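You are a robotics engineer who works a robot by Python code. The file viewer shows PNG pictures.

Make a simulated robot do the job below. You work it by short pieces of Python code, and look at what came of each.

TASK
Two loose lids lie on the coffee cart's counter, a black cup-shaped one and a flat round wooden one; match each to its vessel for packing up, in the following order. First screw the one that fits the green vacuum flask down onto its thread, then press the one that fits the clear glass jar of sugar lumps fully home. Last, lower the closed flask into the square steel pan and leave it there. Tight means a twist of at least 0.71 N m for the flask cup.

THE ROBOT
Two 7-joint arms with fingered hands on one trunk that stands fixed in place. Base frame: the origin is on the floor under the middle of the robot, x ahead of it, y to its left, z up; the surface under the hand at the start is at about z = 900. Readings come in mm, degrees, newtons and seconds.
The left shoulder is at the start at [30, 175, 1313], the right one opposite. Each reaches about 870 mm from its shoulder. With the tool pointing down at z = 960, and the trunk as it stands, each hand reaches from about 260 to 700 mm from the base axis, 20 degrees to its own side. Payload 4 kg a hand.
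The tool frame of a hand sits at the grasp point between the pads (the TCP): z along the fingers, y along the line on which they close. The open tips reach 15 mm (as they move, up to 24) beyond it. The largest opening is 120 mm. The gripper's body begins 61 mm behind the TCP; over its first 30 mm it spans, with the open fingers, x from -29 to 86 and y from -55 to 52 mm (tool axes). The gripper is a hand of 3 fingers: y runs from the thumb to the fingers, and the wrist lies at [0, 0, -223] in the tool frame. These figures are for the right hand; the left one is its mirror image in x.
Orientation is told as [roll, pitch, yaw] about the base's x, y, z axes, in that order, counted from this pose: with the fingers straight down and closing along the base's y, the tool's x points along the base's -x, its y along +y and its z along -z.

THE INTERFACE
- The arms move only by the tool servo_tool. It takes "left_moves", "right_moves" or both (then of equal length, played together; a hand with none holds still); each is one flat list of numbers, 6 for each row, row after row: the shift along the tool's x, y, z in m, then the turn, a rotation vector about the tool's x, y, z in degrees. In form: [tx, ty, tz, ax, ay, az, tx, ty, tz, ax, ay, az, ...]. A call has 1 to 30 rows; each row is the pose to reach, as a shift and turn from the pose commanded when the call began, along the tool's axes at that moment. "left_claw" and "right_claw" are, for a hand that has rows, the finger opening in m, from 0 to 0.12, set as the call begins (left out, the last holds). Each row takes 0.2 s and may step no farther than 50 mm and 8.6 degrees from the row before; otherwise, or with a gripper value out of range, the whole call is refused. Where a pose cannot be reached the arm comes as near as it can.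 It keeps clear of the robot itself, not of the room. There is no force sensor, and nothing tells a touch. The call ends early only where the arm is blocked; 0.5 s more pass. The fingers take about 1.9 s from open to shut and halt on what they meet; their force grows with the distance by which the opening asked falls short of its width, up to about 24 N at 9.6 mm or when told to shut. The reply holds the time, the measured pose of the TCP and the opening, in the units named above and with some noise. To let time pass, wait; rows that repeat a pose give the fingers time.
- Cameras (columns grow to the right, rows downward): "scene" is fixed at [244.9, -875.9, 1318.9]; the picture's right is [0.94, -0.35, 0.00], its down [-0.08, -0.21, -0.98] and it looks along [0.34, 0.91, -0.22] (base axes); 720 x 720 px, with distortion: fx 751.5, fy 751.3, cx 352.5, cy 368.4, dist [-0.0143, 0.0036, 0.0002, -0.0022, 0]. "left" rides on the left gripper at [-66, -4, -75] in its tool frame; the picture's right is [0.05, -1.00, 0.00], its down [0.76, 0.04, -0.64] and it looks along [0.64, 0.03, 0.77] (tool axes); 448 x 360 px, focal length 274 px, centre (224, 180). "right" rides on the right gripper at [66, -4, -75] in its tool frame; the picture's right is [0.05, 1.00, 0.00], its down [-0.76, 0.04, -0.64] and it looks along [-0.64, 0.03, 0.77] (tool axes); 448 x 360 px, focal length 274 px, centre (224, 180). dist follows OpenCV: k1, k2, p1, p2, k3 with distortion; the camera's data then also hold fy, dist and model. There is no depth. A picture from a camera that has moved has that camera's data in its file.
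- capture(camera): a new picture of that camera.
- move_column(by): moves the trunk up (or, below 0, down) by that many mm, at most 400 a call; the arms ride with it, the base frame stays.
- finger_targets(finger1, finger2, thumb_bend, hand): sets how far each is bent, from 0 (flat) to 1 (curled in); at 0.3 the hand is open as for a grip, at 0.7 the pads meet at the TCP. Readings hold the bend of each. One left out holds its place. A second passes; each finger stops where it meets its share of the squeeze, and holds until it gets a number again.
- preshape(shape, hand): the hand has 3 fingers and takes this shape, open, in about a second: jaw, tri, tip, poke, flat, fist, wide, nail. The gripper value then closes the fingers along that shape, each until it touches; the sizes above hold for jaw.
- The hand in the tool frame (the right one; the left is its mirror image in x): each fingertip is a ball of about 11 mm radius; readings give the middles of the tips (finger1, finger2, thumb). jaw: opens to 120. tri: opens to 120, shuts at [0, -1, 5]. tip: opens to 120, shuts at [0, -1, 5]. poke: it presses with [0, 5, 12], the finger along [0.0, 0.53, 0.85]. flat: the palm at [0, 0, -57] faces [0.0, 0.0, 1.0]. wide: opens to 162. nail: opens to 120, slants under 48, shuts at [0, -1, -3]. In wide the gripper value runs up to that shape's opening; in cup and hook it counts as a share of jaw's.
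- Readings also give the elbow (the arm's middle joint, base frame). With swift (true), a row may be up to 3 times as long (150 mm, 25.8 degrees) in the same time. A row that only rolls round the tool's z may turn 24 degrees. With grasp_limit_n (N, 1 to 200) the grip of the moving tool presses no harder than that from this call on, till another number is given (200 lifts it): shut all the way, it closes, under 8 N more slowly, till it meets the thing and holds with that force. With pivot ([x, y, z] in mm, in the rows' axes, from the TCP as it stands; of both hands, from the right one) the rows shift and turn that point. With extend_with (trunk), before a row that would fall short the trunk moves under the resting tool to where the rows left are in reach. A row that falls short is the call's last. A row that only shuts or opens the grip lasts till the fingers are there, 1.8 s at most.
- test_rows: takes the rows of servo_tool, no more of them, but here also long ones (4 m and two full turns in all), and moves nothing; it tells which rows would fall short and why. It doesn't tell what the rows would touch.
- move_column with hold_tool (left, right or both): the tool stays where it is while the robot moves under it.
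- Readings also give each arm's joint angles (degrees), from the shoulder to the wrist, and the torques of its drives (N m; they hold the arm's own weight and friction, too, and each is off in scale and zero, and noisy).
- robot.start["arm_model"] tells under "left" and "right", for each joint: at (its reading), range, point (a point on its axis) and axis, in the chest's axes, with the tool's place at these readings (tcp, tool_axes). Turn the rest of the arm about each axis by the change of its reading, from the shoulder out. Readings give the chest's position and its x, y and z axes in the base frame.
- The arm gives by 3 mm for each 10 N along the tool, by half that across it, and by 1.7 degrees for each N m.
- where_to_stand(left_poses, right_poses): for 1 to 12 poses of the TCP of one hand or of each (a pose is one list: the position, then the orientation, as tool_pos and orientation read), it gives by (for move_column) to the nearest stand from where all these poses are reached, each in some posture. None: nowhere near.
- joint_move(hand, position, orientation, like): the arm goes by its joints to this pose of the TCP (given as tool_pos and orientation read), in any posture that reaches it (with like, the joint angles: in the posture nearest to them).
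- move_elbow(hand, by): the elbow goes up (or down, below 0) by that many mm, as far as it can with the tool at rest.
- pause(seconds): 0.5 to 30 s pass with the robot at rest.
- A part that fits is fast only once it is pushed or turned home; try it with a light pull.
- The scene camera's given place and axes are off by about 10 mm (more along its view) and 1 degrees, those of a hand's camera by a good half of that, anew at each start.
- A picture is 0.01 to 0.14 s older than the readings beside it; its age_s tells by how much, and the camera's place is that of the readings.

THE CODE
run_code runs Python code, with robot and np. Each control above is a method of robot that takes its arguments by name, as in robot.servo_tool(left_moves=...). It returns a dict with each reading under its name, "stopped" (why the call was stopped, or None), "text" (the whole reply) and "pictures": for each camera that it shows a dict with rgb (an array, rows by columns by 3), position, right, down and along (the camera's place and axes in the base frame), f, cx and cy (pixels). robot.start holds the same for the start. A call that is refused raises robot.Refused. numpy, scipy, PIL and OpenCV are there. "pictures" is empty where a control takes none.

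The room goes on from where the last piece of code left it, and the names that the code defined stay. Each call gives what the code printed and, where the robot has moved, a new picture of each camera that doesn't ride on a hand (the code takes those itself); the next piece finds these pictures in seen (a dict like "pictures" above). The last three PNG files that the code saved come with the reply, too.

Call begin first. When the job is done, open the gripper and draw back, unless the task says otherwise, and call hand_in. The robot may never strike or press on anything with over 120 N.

Request:
begin()

```text
The code runs in /workdir/runs/start0.
clock: 0.0
left_tool_pos: [502.7, 120.0, 1368.5]
left_orientation: [0.0, 0.0, 0.0]
left_width: 120.1
left_shape: jaw
left_bend: [0.3, 0.3, 0.3]
left_fingertips: [[-14.8, 71.0, 5.0], [15.7, 70.7, 5.2], [0.2, -71.8, 3.3]]
left_joint angles: [-21.0, 27.9, -5.5, 75.4, -16.8, 82.8, 109.0]
left_joint torques: [-4.54, -13.1, 2.19, -5.63, 0.0, -0.02, 0.13]
left_elbow: [205.6, 207.0, 1596.1]
right_tool_pos: [531.3, -276.7, 1321.0]
right_orientation: [0.0, 0.0, 0.0]
right_width: 119.9
right_shape: jaw
right_bend: [0.3, 0.3, 0.3]
right_fingertips: [[15.2, 69.8, 5.0], [-15.1, 69.5, 5.0], [0.8, -71.8, 3.1]]
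right_joint angles: [0.9, 29.0, -1.3, 71.8, -19.8, 79.1, -88.3]
right_joint torques: [-4.43, -14.41, 2.2, -5.58, -0.01, 0.03, -0.01]
right_elbow: [223.7, -274.1, 1567.4]
trunk travel left (down, up): [-375.0, 165.0]
chest position: [1.5, -0.2, 1313.1]
chest axes: [[1.0, 0.0, -0.0004], [0.0, 1.0, 0.0], [0.0004, 0.0, 1.0]]
at 0 s; pictures: scene
```

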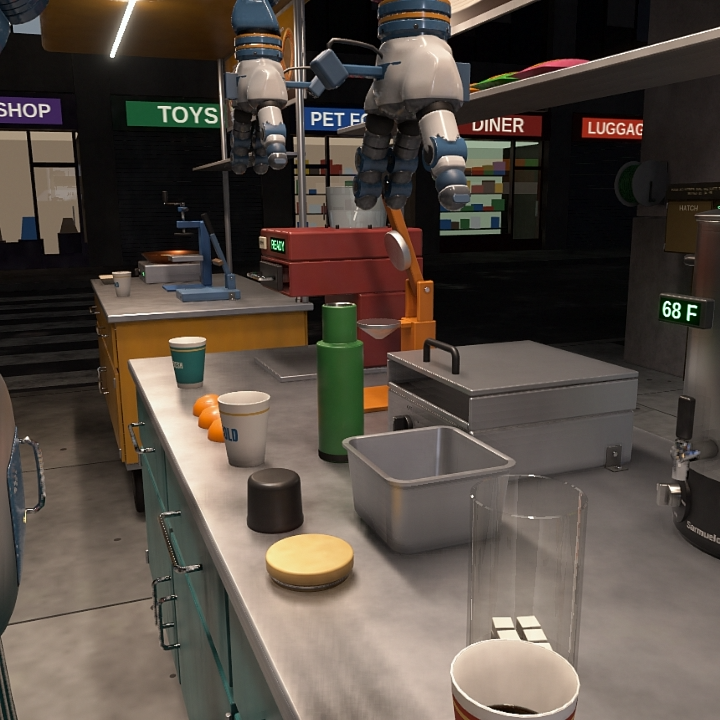

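```python
from PIL import Image
import json
def save(p,name,scale=2):
    im=Image.fromarray(p['rgb']); im=im.resize((int(im.width*scale),int(im.height*scale)),Image.LANCZOS); im.save(name)
print(robot.start.keys())
print(robot.start['arm_model'])
for c in ['left','right']:
    r=robot.capture(camera=c); p=r['pictures'][c]; print({k:v for k,v in p.items() if k!='rgb'}); save(p,c+'.png')
p=robot.start['pictures']['scene']; print({k:v for k,v in p.items() if k!='rgb'}); save(p,'scene.png',2)
```

```text
dict_keys(['stopped', 'text', 'clock', 'left_tool_pos', 'left_orientation', 'left_width', 'left_shape', 'left_bend', 'left_fingertips', 'left_joint angles', 'left_joint torques', 'left_elbow', 'right_tool_pos', 'right_orientation', 'right_width', 'right_shape', 'right_bend', 'right_fingertips', 'right_joint angles', 'right_joint torques', 'right_elbow', 'trunk travel left (down, up)', 'chest position', 'chest axes', 'pictures', 'arm_model'])
{'left': {'at': [-20.95, 27.92, -5.47, 75.41, -16.82, 82.79, 109.0], 'range': [[-129.0, 129.0], [-84.0, 118.0], [-147.0, 147.0], [2.0, 147.0], [-164.0, 164.0], [-115.0, 115.0], [-172.0, 172.0]], 'point': [[29.5, 120.1, -150.1], [29.5, 175.0, 0.2], [73.1, 189.5, 88.8], [205.7, 210.1, 282.6], [305.4, 186.8, 304.5], [501.3, 119.3, 278.4], [501.4, 119.3, 208.4]], 'axis': [[-0.0004, 0.3429, 0.9394], [0.3577, 0.8773, -0.3201], [-0.437, -0.1457, -0.8876], [0.2774, 0.9169, -0.2871], [-0.9381, 0.323, 0.125], [0.3256, 0.9455, 0.0001], [-0.0005, 0.0001, 1.0]], 'slides': [False, False, False, False, False, False, False], 'tcp': [501.4, 119.3, 55.8], 'tool_axes': [[-1.0, 0.0, -0.0005], [0.0, 1.0, -0.0001], [0.0005, -0.0001, -1.0]]}, 'right': {'at': [0.93, 28.99, -1.31, 71.82, -19.78, 79.1, -88.31], 'range': [[-129.0, 129.0], [-84.0, 118.0], [-147.0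, 147.0], [2.0, 147.0], [-164.0, 164.0], [-115.0, 115.0], [-172.0, 172.0]], 'point': [[29.5, -120.1, -150.1], [29.5, -175.0, 0.2], [77.8, -205.7, 82.0], [222.1, -272.5, 256.0], [325.3, -281.7, 270.7], [530.4, -275.6, 231.3], [530.4, -275.6, 161.3]], 'axis': [[0.0004, 0.3429, -0.9394], [0.016, 0.9392, 0.3429], [0.4843, -0.3073, 0.8192], [0.036, 0.9425, 0.3322], [0.9816, 0.0289, -0.1886], [-0.0295, 0.9996, -0.0001], [0.0004, -0.0001, -1.0]], 'slides': [False, False, False, False, False, False, False], 'tcp': [530.5, -275.6, 8.7], 'tool_axes': [[-1.0, 0.0001, -0.0004], [0.0001, 1.0, -0.0001], [0.0004, -0.0001, -1.0]]}}
{'position': array([ 568.8,  116.2, 1443.3]), 'right': array([-5.510e-02, -9.985e-01,  1.000e-04]), 'down': array([-0.7639,  0.0422,  0.6438]), 'along': array([-0.6429,  0.0353, -0.7651]), 'f': 274.2, 'cx': 224.0, 'cy': 180.0, 'age_s': 0.031}
{'position': array([ 466.4, -278. , 1396.4]), 'right': array([-5.320e-02,  9.985e-01, -5.000e-04]), 'down': array([0.7643, 0.0411, 0.6436]), 'along': array([ 0.6426,  0.0339, -0.7654]), 'f': 274.2, 'cx': 224.0, 'cy': 180.0, 'age_s': 0.051}
{'position': array([ 244.9, -875.9, 1318.9]), 'right': array([ 0.9374, -0.3484,  0.    ]), 'down': array([-0.0765, -0.2059, -0.9756]), 'along': array([ 0.3399,  0.9145, -0.2197]), 'f': 751.5, 'cx': 352.5, 'cy': 368.4, 'fy': 751.3, 'dist': array([-0.0143,  0.0036,  0.0002, -0.0022,  0.    ]), 'model': 'radial', 'age_s': 0.081}
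at 0 s; pictures: left.png, right.png, scene.png
```

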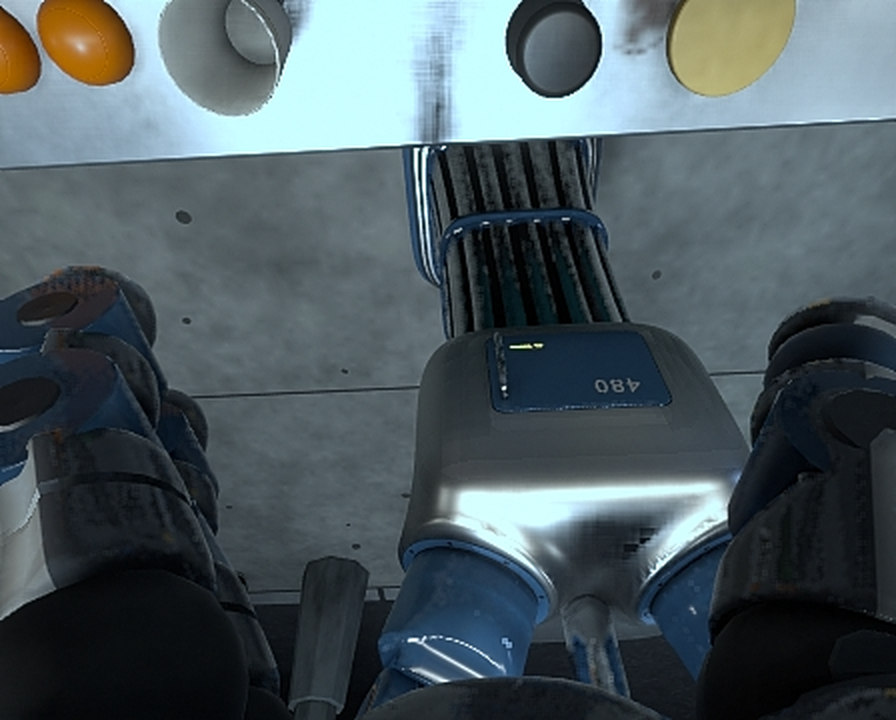

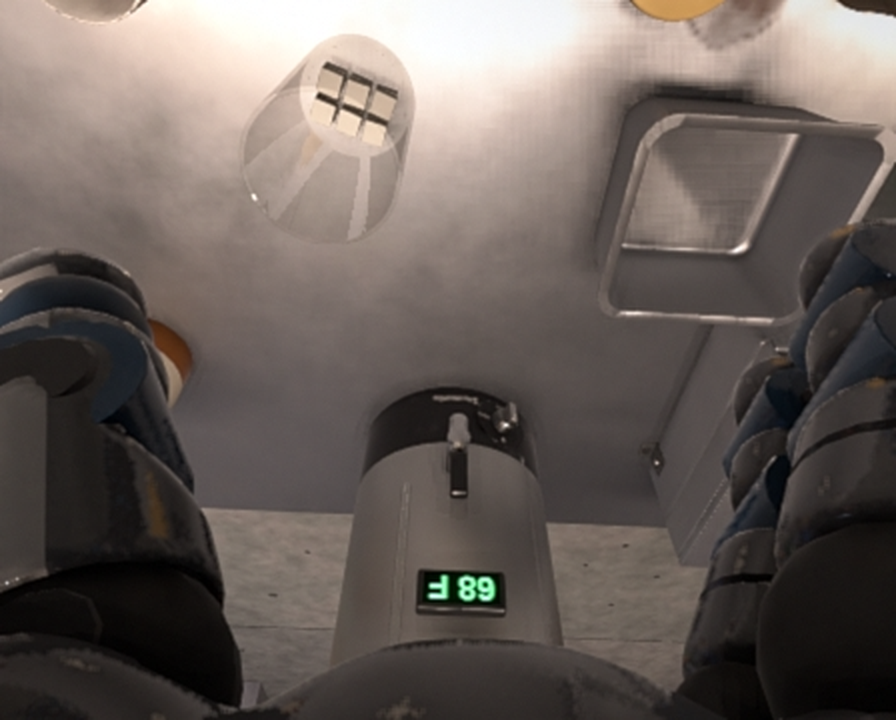

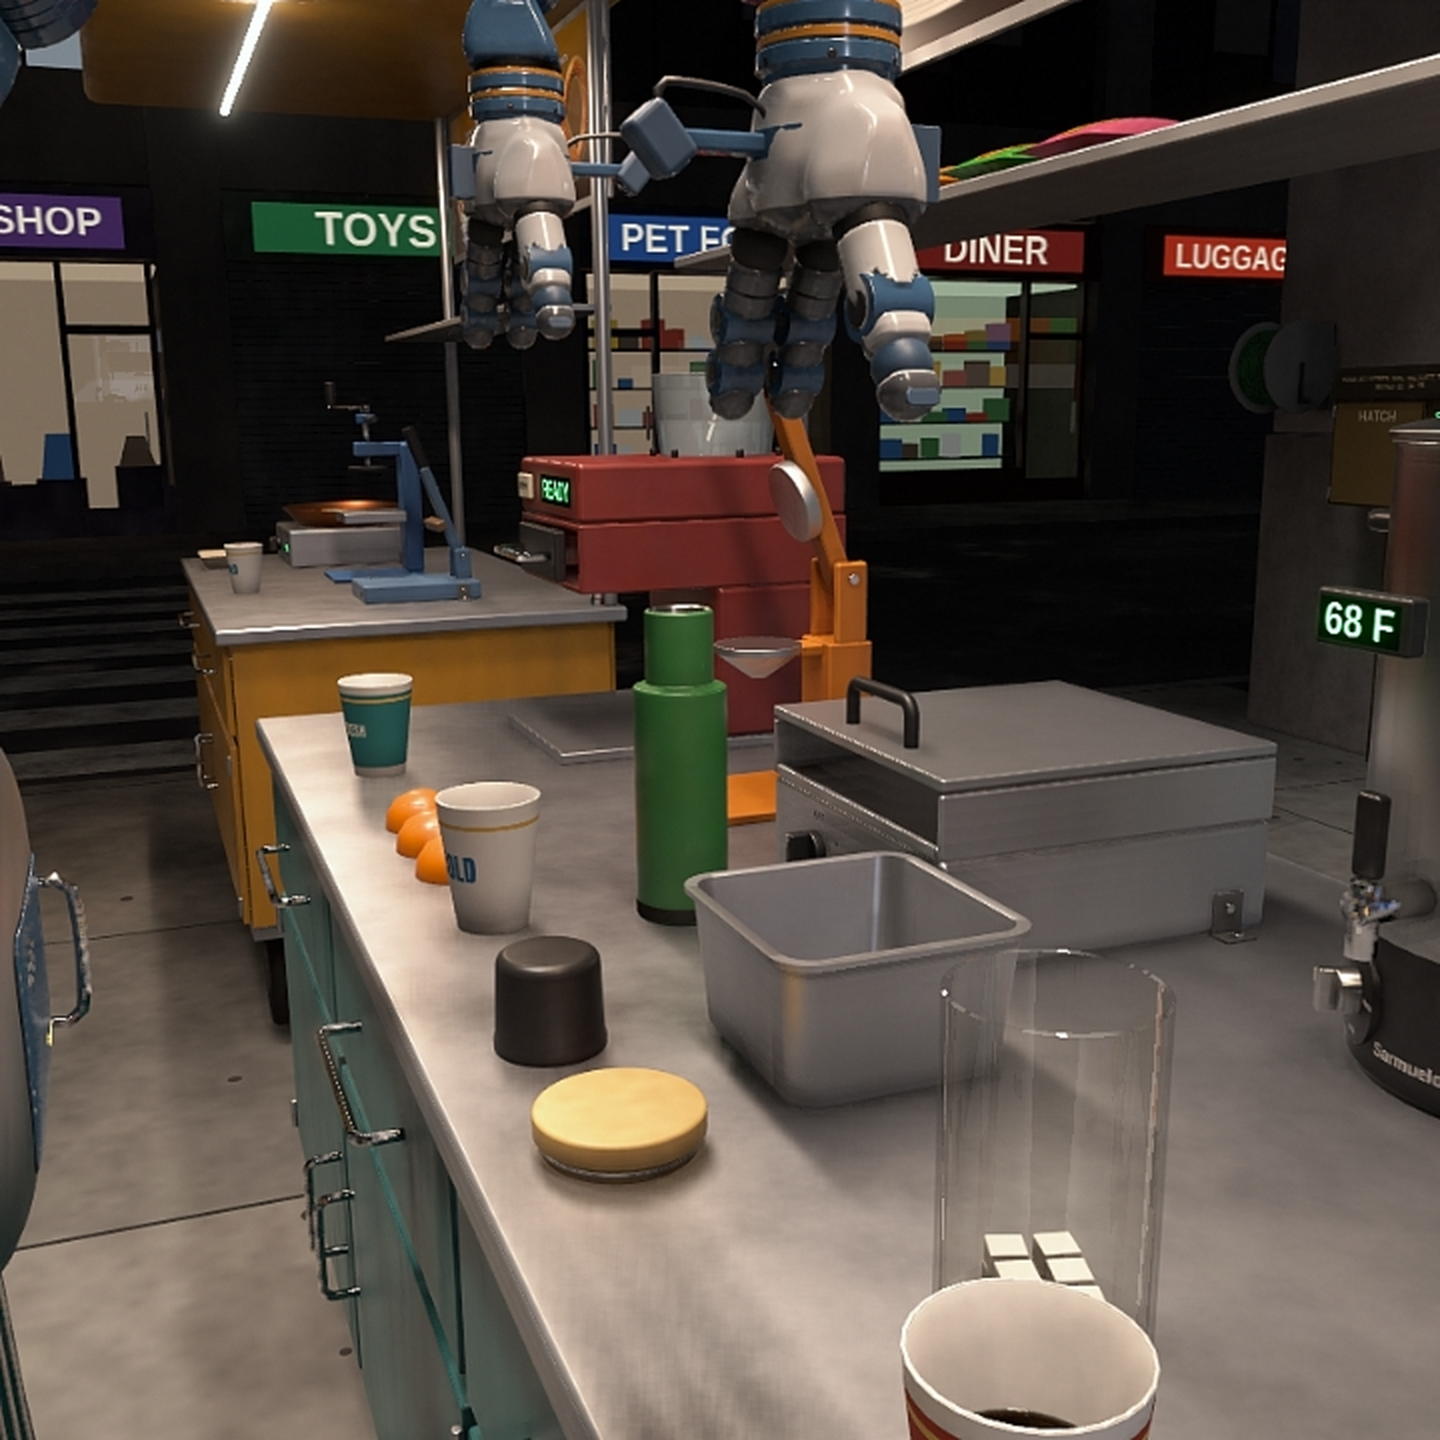

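```python
import cv2
from scipy.spatial.transform import Rotation as Rot
from PIL import ImageDraw
def Kd(p):
    K=np.array([[p['f'],0,p['cx']],[0,p.get('fy',p['f']),p['cy']],[0,0,1.]])
    return K,np.array(p.get('dist',np.zeros(5)),float)
def ray(p,u,v):
    K,d=Kd(p)
    x,y=cv2.undistortPoints(np.array([[[u,v]]],float),K,d)[0,0]
    r=x*np.array(p['right'])+y*np.array(p['down'])+np.array(p['along'])
    return np.array(p['position'],float),r/np.linalg.norm(r)
def onz(p,u,v,z):
    o,r=ray(p,u,v); return o+r*(z-o[2])/r[2]
def proj(p,P):
    P=np.atleast_2d(np.array(P,float))-p['position']
    c=np.stack([P@p['right'],P@p['down'],P@p['along']],1)
    K,d=Kd(p)
    return cv2.projectPoints(c,np.zeros(3),np.zeros(3),K,d)[0][:,0]
def tri(obs):
    A=np.zeros((3,3));b=np.zeros(3)
    for p,u,v in obs:
        o,r=ray(p,u,v); M=np.eye(3)-np.outer(r,r); A+=M;b+=M@o
    X=np.linalg.solve(A,b)
    return X,[np.round(proj(p,X)[0]-[u,v],1) for p,u,v in obs]
R0=np.diag([-1.,1,-1])
def ori2R(o): return Rot.from_euler('xyz',o,degrees=True).as_matrix()@R0
def R2ori(R): return Rot.from_matrix(R@R0.T).as_euler('xyz',degrees=True)
S0=robot.start['pictures']['scene']
L0=robot.capture(camera='left')['pictures']['left'];Rr0=robot.capture(camera='right')['pictures']['right']
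np.set_printoptions(precision=1,suppress=True)
for n,(u,v) in dict(flask_base=(341,454),cup_base=(275.5,517),lid_base=(310,570),papercup=(246,457),pan_c=(400,553)).items():
    print(n,onz(S0,u,v,900))
print('cup top',tri([(S0,274,478),(L0,280,26)]))
print('lid top',tri([(S0,310,550),(L0,366,15)]))
print('jar top',tri([(S0,529,497),(Rr0,163,82)]))
print('jar bottom',onz(Rr0,178,48,903))
print('pan corners',tri([(S0,398,482),(Rr0,333,60)]),tri([(S0,513,463),(Rr0,303,158)]))
```

```text
flask_base [646.1 259.  900. ]
cup_base [477.1  47.2 900. ]
lid_base [ 476.6 -111.5  900. ]
papercup [492.9 299.9 900. ]
pan_c [ 591.7 -108.8  900. ]
cup top (array([472.7,  33.9, 961.3]), [array([-0.2, -0. ]), array([ 0.1, -0.2])])
lid top (array([ 475.2, -112.1,  925.7]), [array([-1.3, -0. ]), array([ 0.6, -1. ])])
jar top (array([ 600.4, -348.9, 1061.8]), [array([-6.4,  2.4]), array([-1.8,  4.5])])
jar bottom [ 596.5 -348.4  903. ]
pan corners (array([ 578.5, -121.9,  997.8]), [array([-2.6,  0.3]), array([-1.3,  2.1])]) (array([ 736.9, -124.4, 1003. ]), [array([ 1.3, -0.5]), array([ 0.5, -0.9])])
at 0 s; pictures: none, as the robot has not moved
```

```python
ST={'r':robot.start}
CMD={h:[np.array(robot.start[h+'_tool_pos'],float),ori2R(robot.start[h+'_orientation'])] for h in ['left','right']}
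def show(r,hands=('left','right')):
    for h in hands:
        p=np.array(r[h+'_tool_pos']);R=ori2R(r[h+'_orientation'])
        e=Rot.from_matrix(CMD[h][1].T@R).as_rotvec(degrees=True)
        print(h,'pos',p,'ori',r[h+'_orientation'],'w',r[h+'_width'],'err',p-CMD[h][0],'rot err(tool)',np.round(e,2).tolist(),'\n   q',r[h+'_joint angles'],'tq',r[h+'_joint torques'],'elb',r[h+'_elbow'])
    print('stopped',r['stopped'],'t',r['clock'],'chest',r['chest position'])
def path(h,wps,step=30,astep=6):
    p0,R0_=CMD[h]; out=[]
    for p1,R1 in wps:
        p1=p0.copy() if p1 is None else np.array(p1,float)
        R1=R0_ if R1 is None else R1
        rv=Rot.from_matrix(R0_.T@R1).as_rotvec()
        n=int(max(1,np.ceil(np.linalg.norm(p1-p0)/step-1e-6),np.ceil(np.degrees(np.linalg.norm(rv))/astep-1e-6)))
        for i in range(1,n+1):
            out.append((p0+(p1-p0)*i/n,R0_@Rot.from_rotvec(rv*i/n).as_matrix()))
        p0,R0_=p1,R1
    return out
def rows(h,poses):
    p0,Rc=CMD[h]; o=[]
    for p,R in poses:
        o+= list(Rc.T@(p-p0)/1000)+list(Rot.from_matrix(Rc.T@R).as_rotvec(degrees=True))
    return [float(x) for x in o]
def sync(h,r=None):
    r=r or ST['r']; CMD[h]=[np.array(r[h+'_tool_pos'],float),ori2R(r[h+'_orientation'])]
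def play(h,poses,claw=None,verbose=True,**kw):
    for i in range(0,len(poses),20):
        ch=poses[i:i+20]
        a={h+'_moves':rows(h,ch)}
        if claw is not None and i==0: a[h+'_claw']=claw/1000
        r=robot.servo_tool(**a,**kw); ST['r']=r
        CMD[h]=[ch[-1][0].copy(),ch[-1][1].copy()]
        if r['stopped']:
            print('STOPPED',r['stopped']); print(r['text']); sync(h,r); break
    if verbose: show(r,(h,))
    return r
def move(h,p=None,R=None,step=30,astep=6,**kw):
    return play(h,path(h,[(p,R)],step,astep),**kw)
def test(h,wps):
    ps=path(h,wps,150,25)
    r=robot.test_rows(**{h+'_moves':rows(h,ps)}); print(r['text']); return r
def cap(c,name=None,scale=2):
    p=robot.capture(camera=c)['pictures'][c]
    if name: save(p,name,scale)
    return p
def crop(p,box,name,scale=4):
    im=Image.fromarray(p['rgb']).crop(box); im=im.resize((im.width*scale,im.height*scale),Image.BICUBIC); im.save(name)
test('left',[([470,200,1350],ori2R([0,0,-90]))])
test('left',[([470,200,1350],ori2R([0,0,90]))])
test('right',[([450,-200,1320],ori2R([0,0,45]))])
crop(S0,(200,280,600,720),'c.png',3)
```

```text
every row is in reach
left fingertips at the last pose, as now bent (base frame): [[540.0, 184.0, 1345.0], [540.0, 214.0, 1345.0], [397.0, 199.0, 1347.0]]
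every row is in reach
left fingertips at the last pose, as now bent (base frame): [[398.0, 214.0, 1345.0], [398.0, 184.0, 1345.0], [541.0, 199.0, 1347.0]]
every row is in reach
right fingertips at the last pose, as now bent (base frame): [[390.0, -160.0, 1316.0], [411.0, -139.0, 1316.0], [501.0, -250.0, 1318.0]]
at 0 s; pictures: scene, c.png
```

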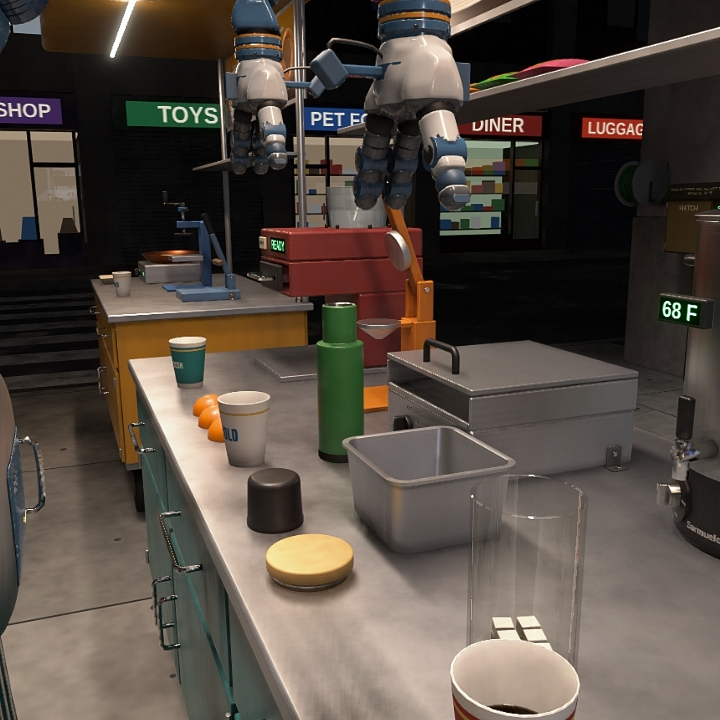

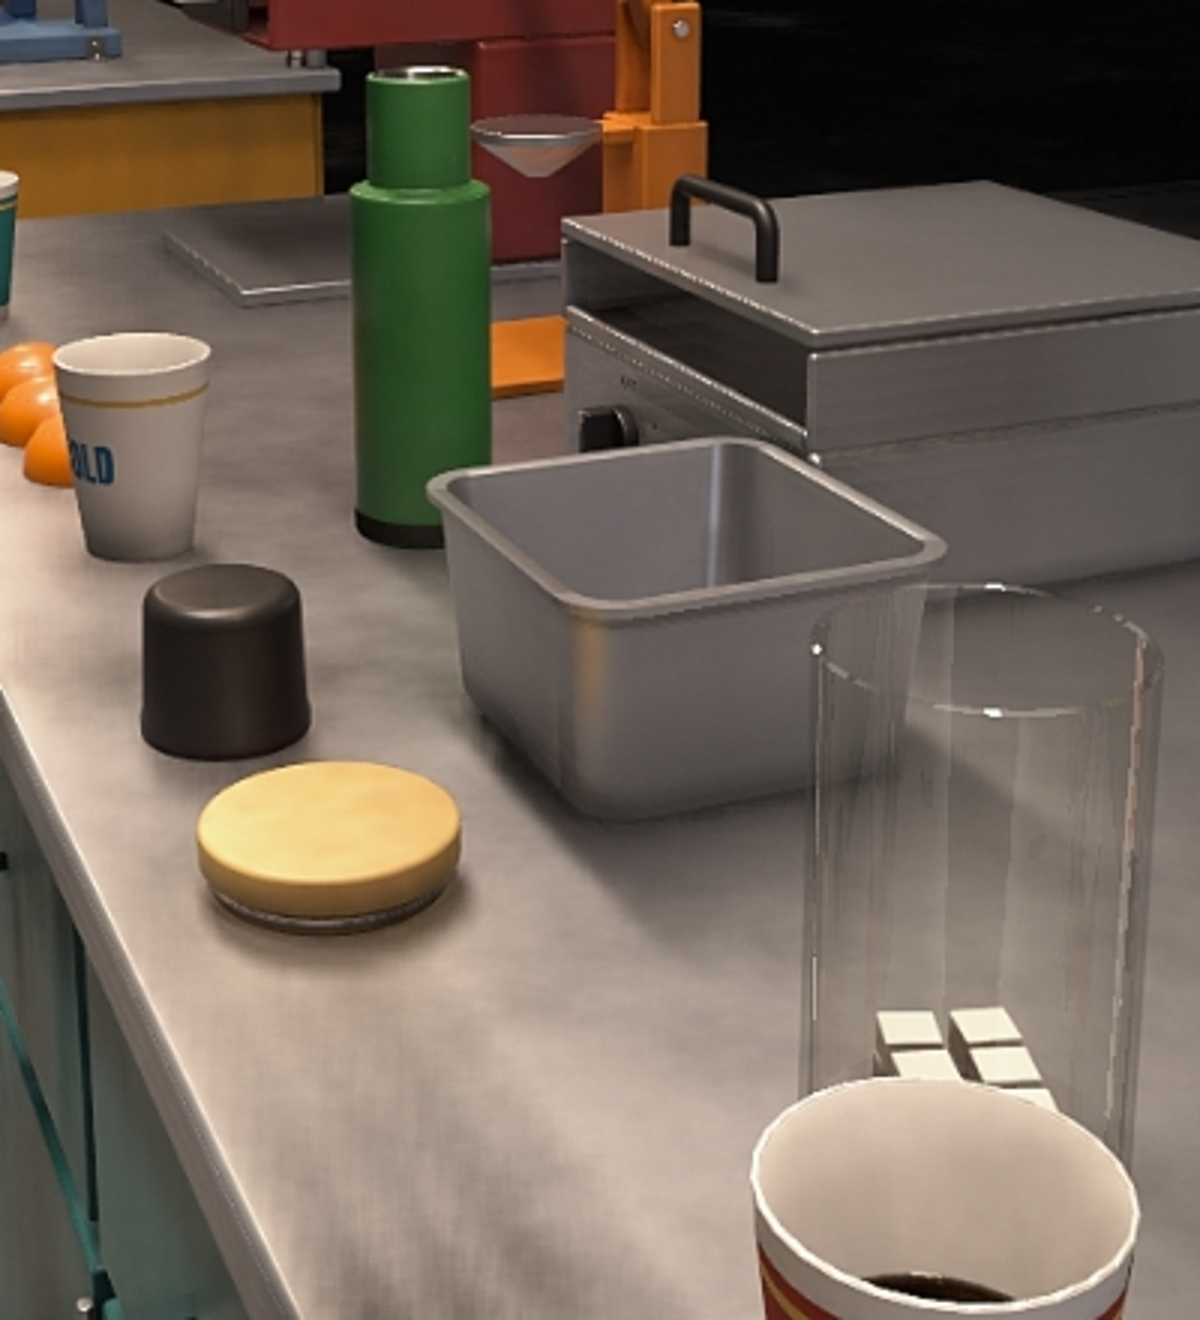

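```python
move('left',[470,170,1340],ori2R([0,0,-90]),astep=8)
L1=cap('left','l1.png')
move('left',[480,200,1300],ori2R([0,0,-180]),astep=8)
L2=cap('left','l2.png')
```

```text
left pos [ 470.2  169.7 1340.4] ori [0.0, 0.1, -90.1] w 120.1 err [ 0.2 -0.3  0.4] rot err(tool) [-0.0, 0.1, 0.1] 
   q [-6.2, 20.0, 7.2, 89.6, -22.7, 76.4, 19.4] tq [-3.9, -11.75, 2.77, -5.84, 0.02, 0.02, 0.16] elb [176.2, 257.1, 1601.4]
stopped None t 2.8 chest [1.3, -0.0, 1313.1]
left pos [ 479.3  198.9 1301. ] ori [0.0, -0.2, 179.9] w 120.1 err [-0.7 -1.1  1. ] rot err(tool) [0.0, -0.2, 0.1] 
   q [7.9, 22.6, 18.8, 91.9, -28.2, 72.6, -70.3] tq [-4.38, -12.98, 3.45, -5.4, 0.01, 0.02, 0.21] elb [189.5, 288.0, 1585.1]
stopped None t 5.7 chest [1.5, -0.2, 1313.1]
at 6 s; pictures: scene, l1.png, l2.png
```

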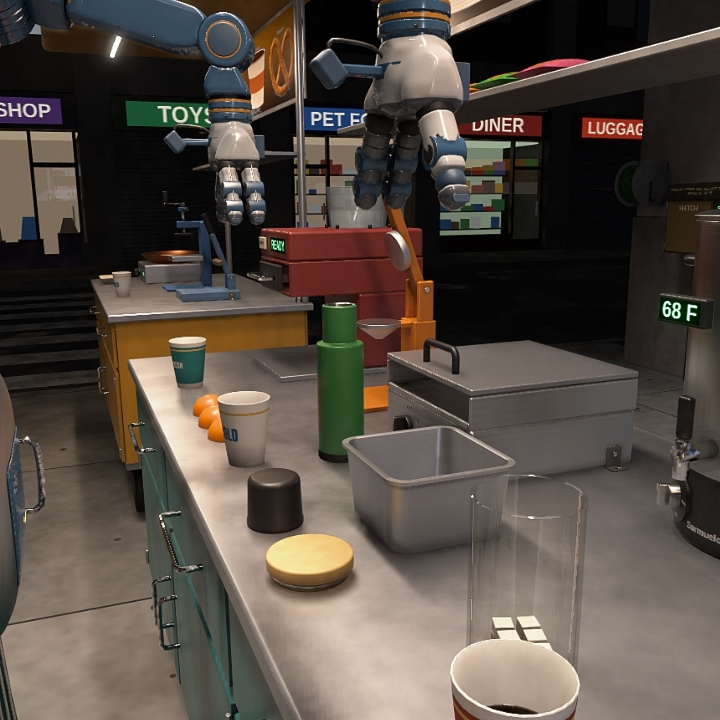

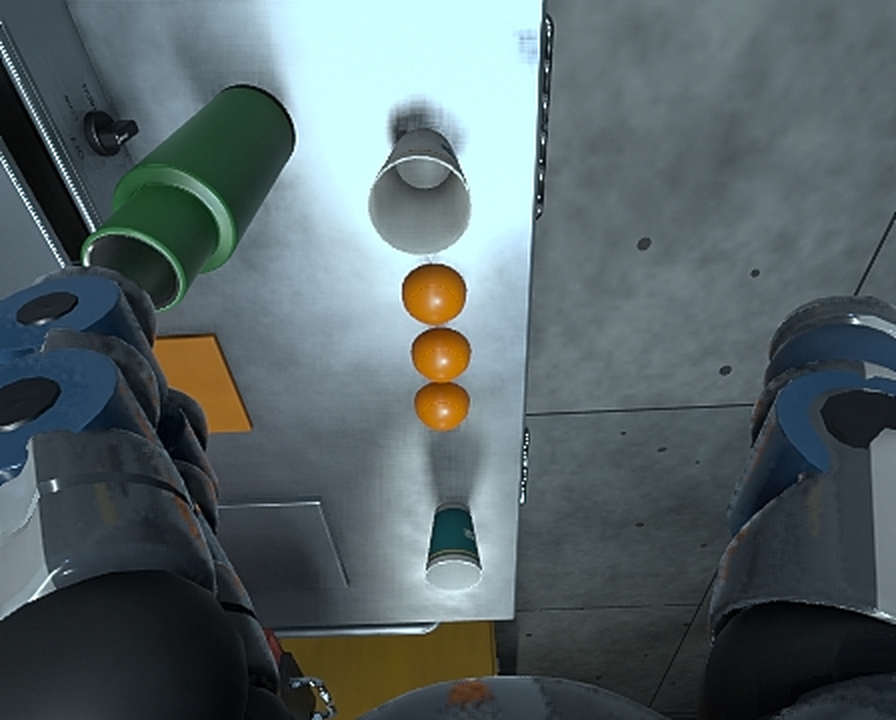

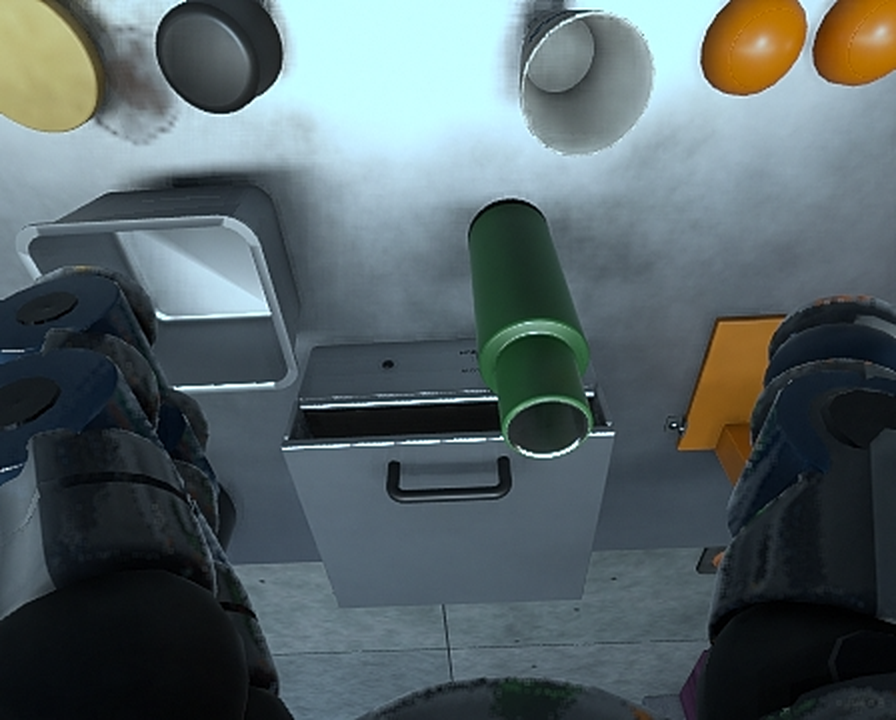

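```python
print('flask top',tri([(S0,339.3,305),(L2,273.7,213.3),(L1,67,135)]))
print('flask top L only',tri([(L2,273.7,213.3),(L1,67,135)]))
print('cup top',tri([(S0,274,478),(L0,280,26),(L2,102,28)]),tri([(L0,280,26),(L2,102,28)]))
print('paper top',tri([(S0,244,399),(L1,210,102),(L2,294,41)]),tri([(L1,210,102),(L2,294,41)]))
def circ(c,r,n=72):
    a=np.linspace(0,2*np.pi,n+1); return np.array(c,float)+np.stack([r*np.cos(a),r*np.sin(a),0*a],1)
def overlay(p,curves,name,box=None,scale=3):
    im=Image.fromarray(p['rgb']); box=box or (0,0,im.width,im.height)
    im=im.crop(box); im=im.resize((im.width*scale,im.height*scale),Image.BICUBIC); d=ImageDraw.Draw(im)
    for cv in curves:
        if ((np.atleast_2d(cv)-p['position'])@p['along']).min()<10: continue
        uv=(proj(p,cv)+0.5-box[:2])*scale
        for u,v in uv: d.ellipse([u-1,v-1,u+1,v+1],fill=(255,0,0))
    im.save(name)
crop(L2,(200,80,330,250),'a.png',6)
crop(L1,(20,30,170,170),'b.png',6)
```

```text
flask top (array([ 643.6,  247. , 1157.9]), [array([ 2.2, -2.2]), array([ 0.6, -3.8]), array([ 0.6, -0.4])])
flask top L only (array([ 640.5,  244.4, 1165.3]), [array([-0.7, -0.8]), array([-0.6,  0.9])])
cup top (array([476.4,  34.5, 962.8]), [array([ 2.4, -1.6]), array([ 0. , -2.6]), array([-1.5, -5.8])]) (array([478.5,  40. , 983.5]), [array([-1.5, -1. ]), array([-2.2, -1. ])])
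paper top (array([ 497.7,  286.2, 1004.9]), [array([ 4.8, -1.1]), array([ 0.9, -0.5]), array([ 1.8, -5.8])]) (array([ 498.8,  279.9, 1022.5]), [array([-0.6,  0.6]), array([-0.6, -0.9])])
at 6 s; pictures: a.png, b.png
```

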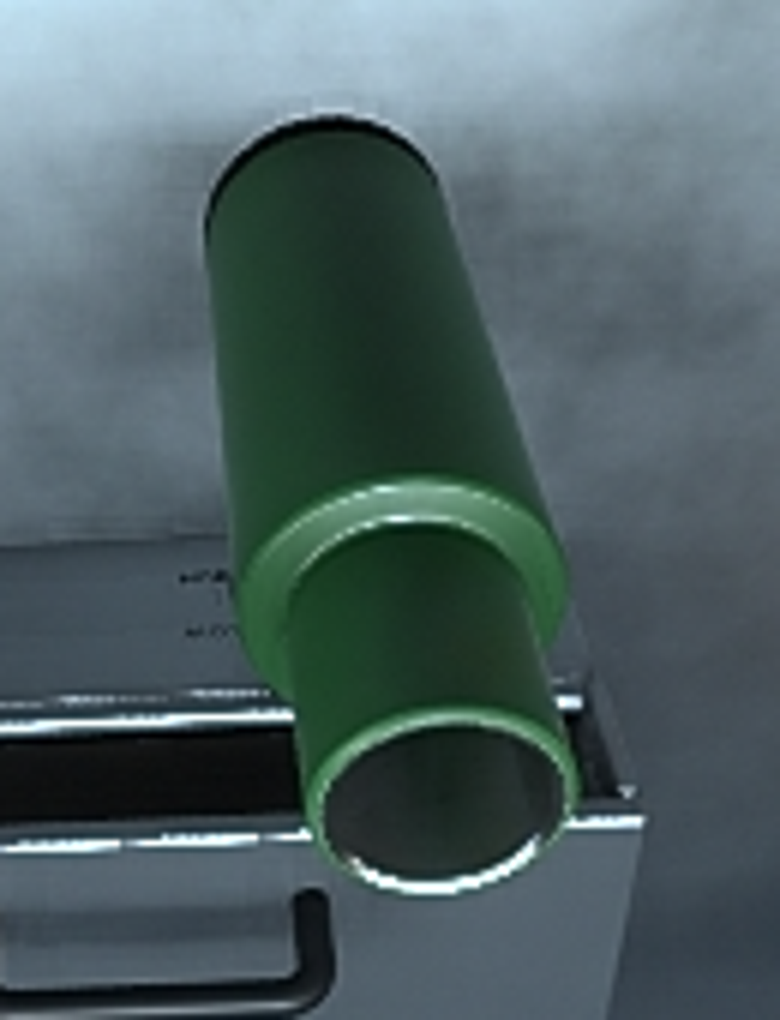

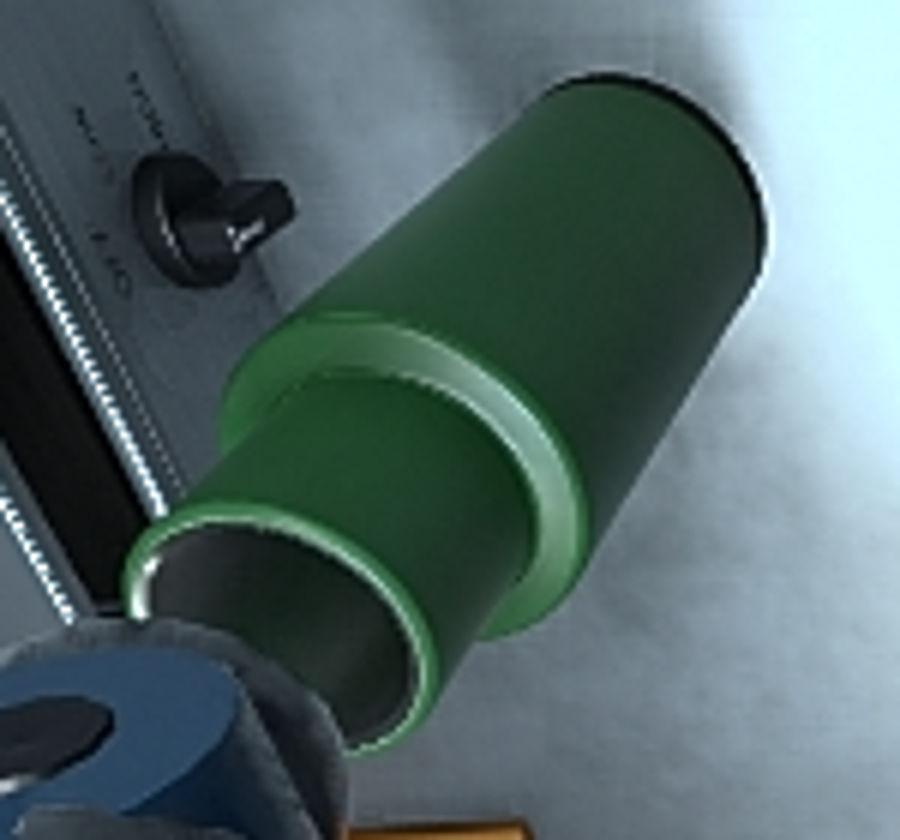

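```python
move('right',[400,-250,1250],ori2R([0,0,30]))
R1=cap('right','r1.png')
move('right',[500,-200,1250],ori2R([0,0,80]))
R2=cap('right','r2.png')
move('right',[540,-200,1250],ori2R([0,0,-70]),astep=8)
R3=cap('right','r3.png')
```

```text
right pos [ 400.9 -248.  1249.6] ori [-0.2, 0.0, 29.7] w 119.9 err [ 0.9  2.  -0.4] rot err(tool) [0.2, 0.0, 0.3] 
   q [4.2, 10.9, 2.4, 114.1, -24.9, 56.9, -107.5] tq [-2.39, -9.46, 3.31, -5.01, 0.09, 0.1, 0.02] elb [127.8, -290.9, 1612.5]
stopped None t 7.4 chest [0.4, -0.4, 1313.2]
right pos [ 500.3 -197.3 1252.2] ori [0.1, 0.0, 79.9] w 119.9 err [0.3 2.7 2.2] rot err(tool) [-0.1, -0.0, 0.1] 
   q [4.6, 28.0, 12.1, 91.7, -28.1, 66.0, -150.9] tq [-4.0, -14.8, 4.38, -5.16, -0.06, -0.02, 0.01] elb [215.0, -276.0, 1572.9]
stopped None t 9.7 chest [0.6, -0.4, 1313.2]
right pos [ 541.1 -197.9 1250.4] ori [-0.1, 0.1, -70.0] w 119.9 err [1.1 2.1 0.4] rot err(tool) [0.1, 0.1, -0.0] 
   q [-14.3, 35.3, -16.5, 80.3, -11.5, 66.3, -14.6] tq [-4.57, -14.87, 2.04, -5.57, -0.02, 0.03, -0.14] elb [249.2, -221.4, 1567.4]
stopped None t 14.1 chest [0.9, -0.4, 1313.2]
at 14 s; pictures: scene, r1.png, r2.png, r3.png
```

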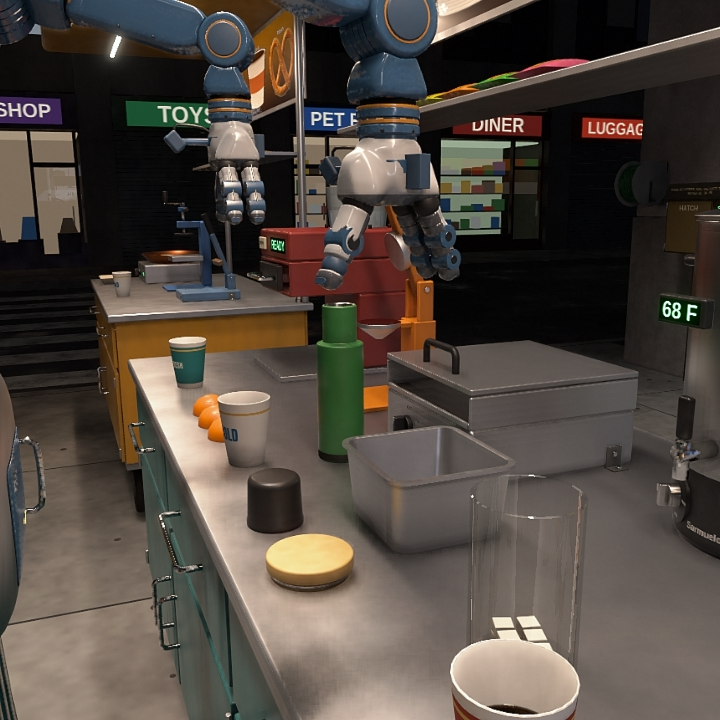

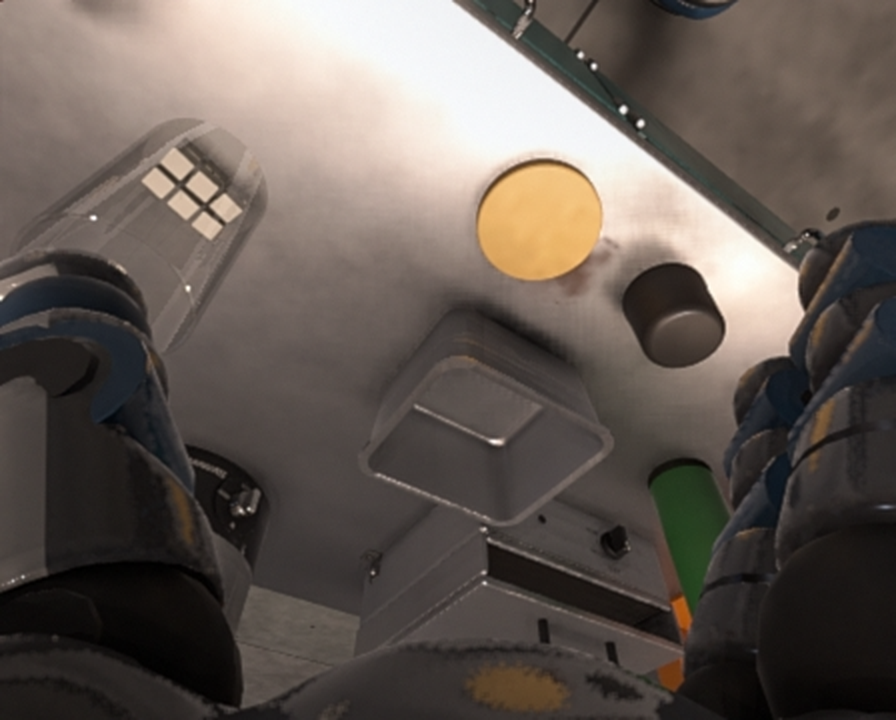

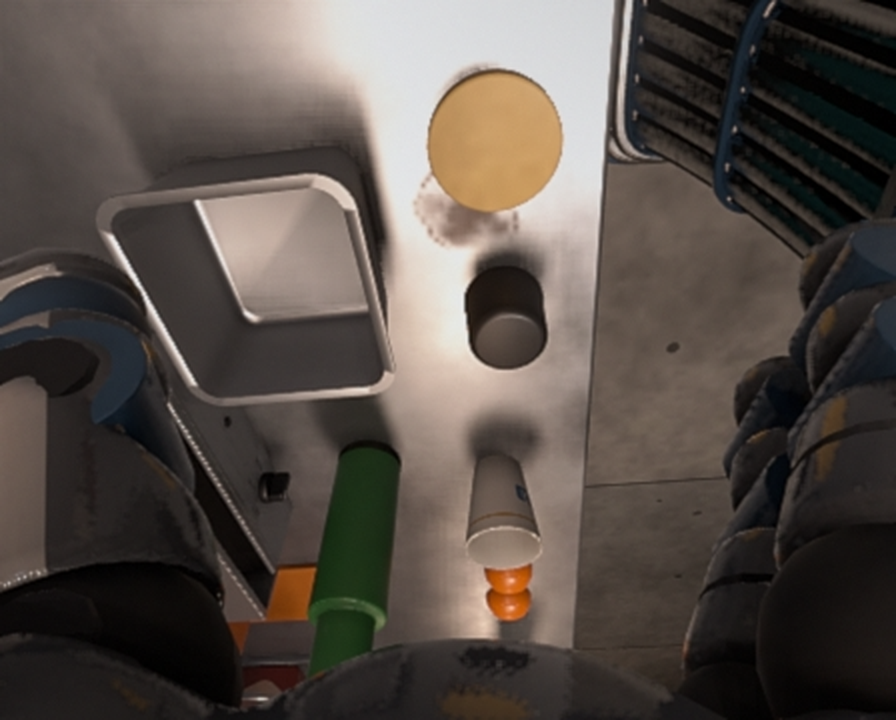

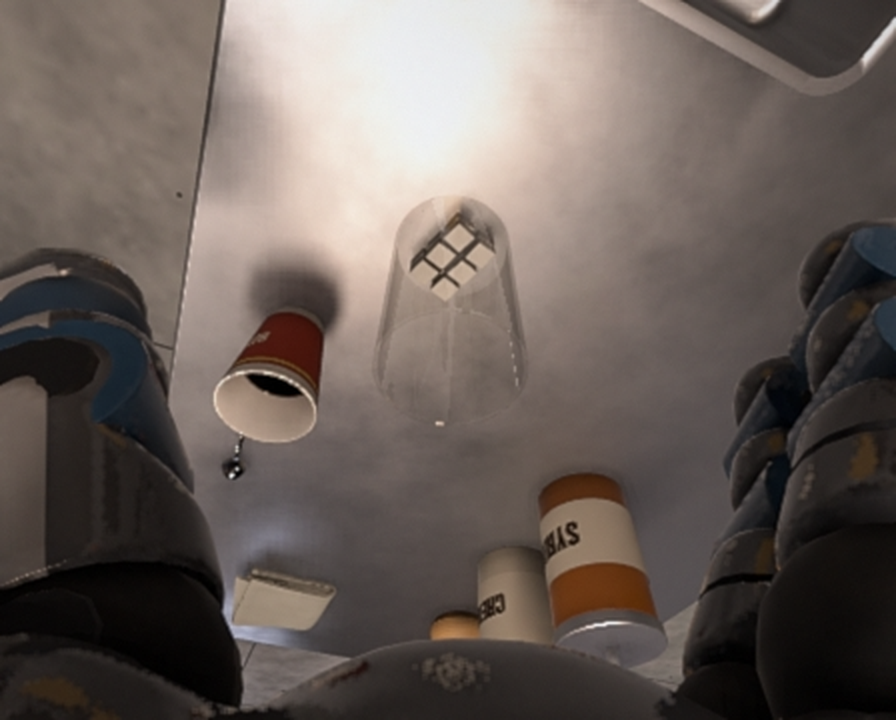

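```python
move('right',[450,-380,1250],ori2R([0,0,0]),astep=8)
R4=cap('right')
move('left',[520,130,1280],ori2R([0,0,-250]),astep=8)
L3=cap('left','l3.png')
move('left',[400,60,1250],ori2R([0,0,-180]),astep=8)
L4=cap('left','l4.png')
move('left',[480,-30,1250],ori2R([0,0,-110]),astep=8)
L5=cap('left','l5.png')
```

```text
right pos [ 449.5 -379.3 1250.3] ori [0.0, 0.1, 0.3] w 119.9 err [-0.5  0.7  0.3] rot err(tool) [0.0, 0.1, -0.3] 
   q [12.6, 19.0, -7.3, 93.1, -18.7, 62.4, -101.7] tq [-3.61, -12.8, 2.57, -5.77, -0.18, 0.04, 0.06] elb [166.6, -311.1, 1586.9]
stopped None t 16.5 chest [0.9, -0.5, 1313.2]
left pos [ 518.2  130.8 1279.9] ori [0.0, 0.1, 110.0] w 120.1 err [-1.8  0.8 -0.1] rot err(tool) [0.0, 0.1, -0.0] 
   q [8.8, 35.6, 32.4, 83.4, -38.2, 76.6, -127.7] tq [-4.54, -15.42, 4.35, -4.63, -0.01, -0.13, 0.13] elb [248.3, 275.5, 1543.8]
stopped None t 18.9 chest [0.6, -0.7, 1313.3]
left pos [ 397.6   58.7 1249.2] ori [0.1, 0.4, -179.9] w 120.1 err [-2.4 -1.3 -0.8] rot err(tool) [-0.1, 0.4, -0.1] 
   q [-6.2, 22.6, 21.5, 112.7, -30.7, 59.5, -44.2] tq [-3.08, -11.42, 3.14, -5.25, 0.06, 0.05, 0.07] elb [184.6, 248.3, 1601.8]
stopped None t 21.0 chest [-0.1, -0.2, 1312.3]
left pos [ 481.8  -30.  1249.6] ori [-0.3, 0.0, -109.9] w 120.1 err [ 1.8  0.  -0.4] rot err(tool) [0.3, -0.0, -0.1] 
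   q [-24.2, 41.0, 6.9, 84.7, -23.8, 67.0, 21.9] tq [-4.32, -15.45, 3.14, -4.9, -0.09, -0.14, 0.08] elb [252.0, 155.1, 1562.1]
stopped None t 23.4 chest [0.1, 0.1, 1312.3]
at 23 s; pictures: scene, l3.png, l4.png, l5.png
```

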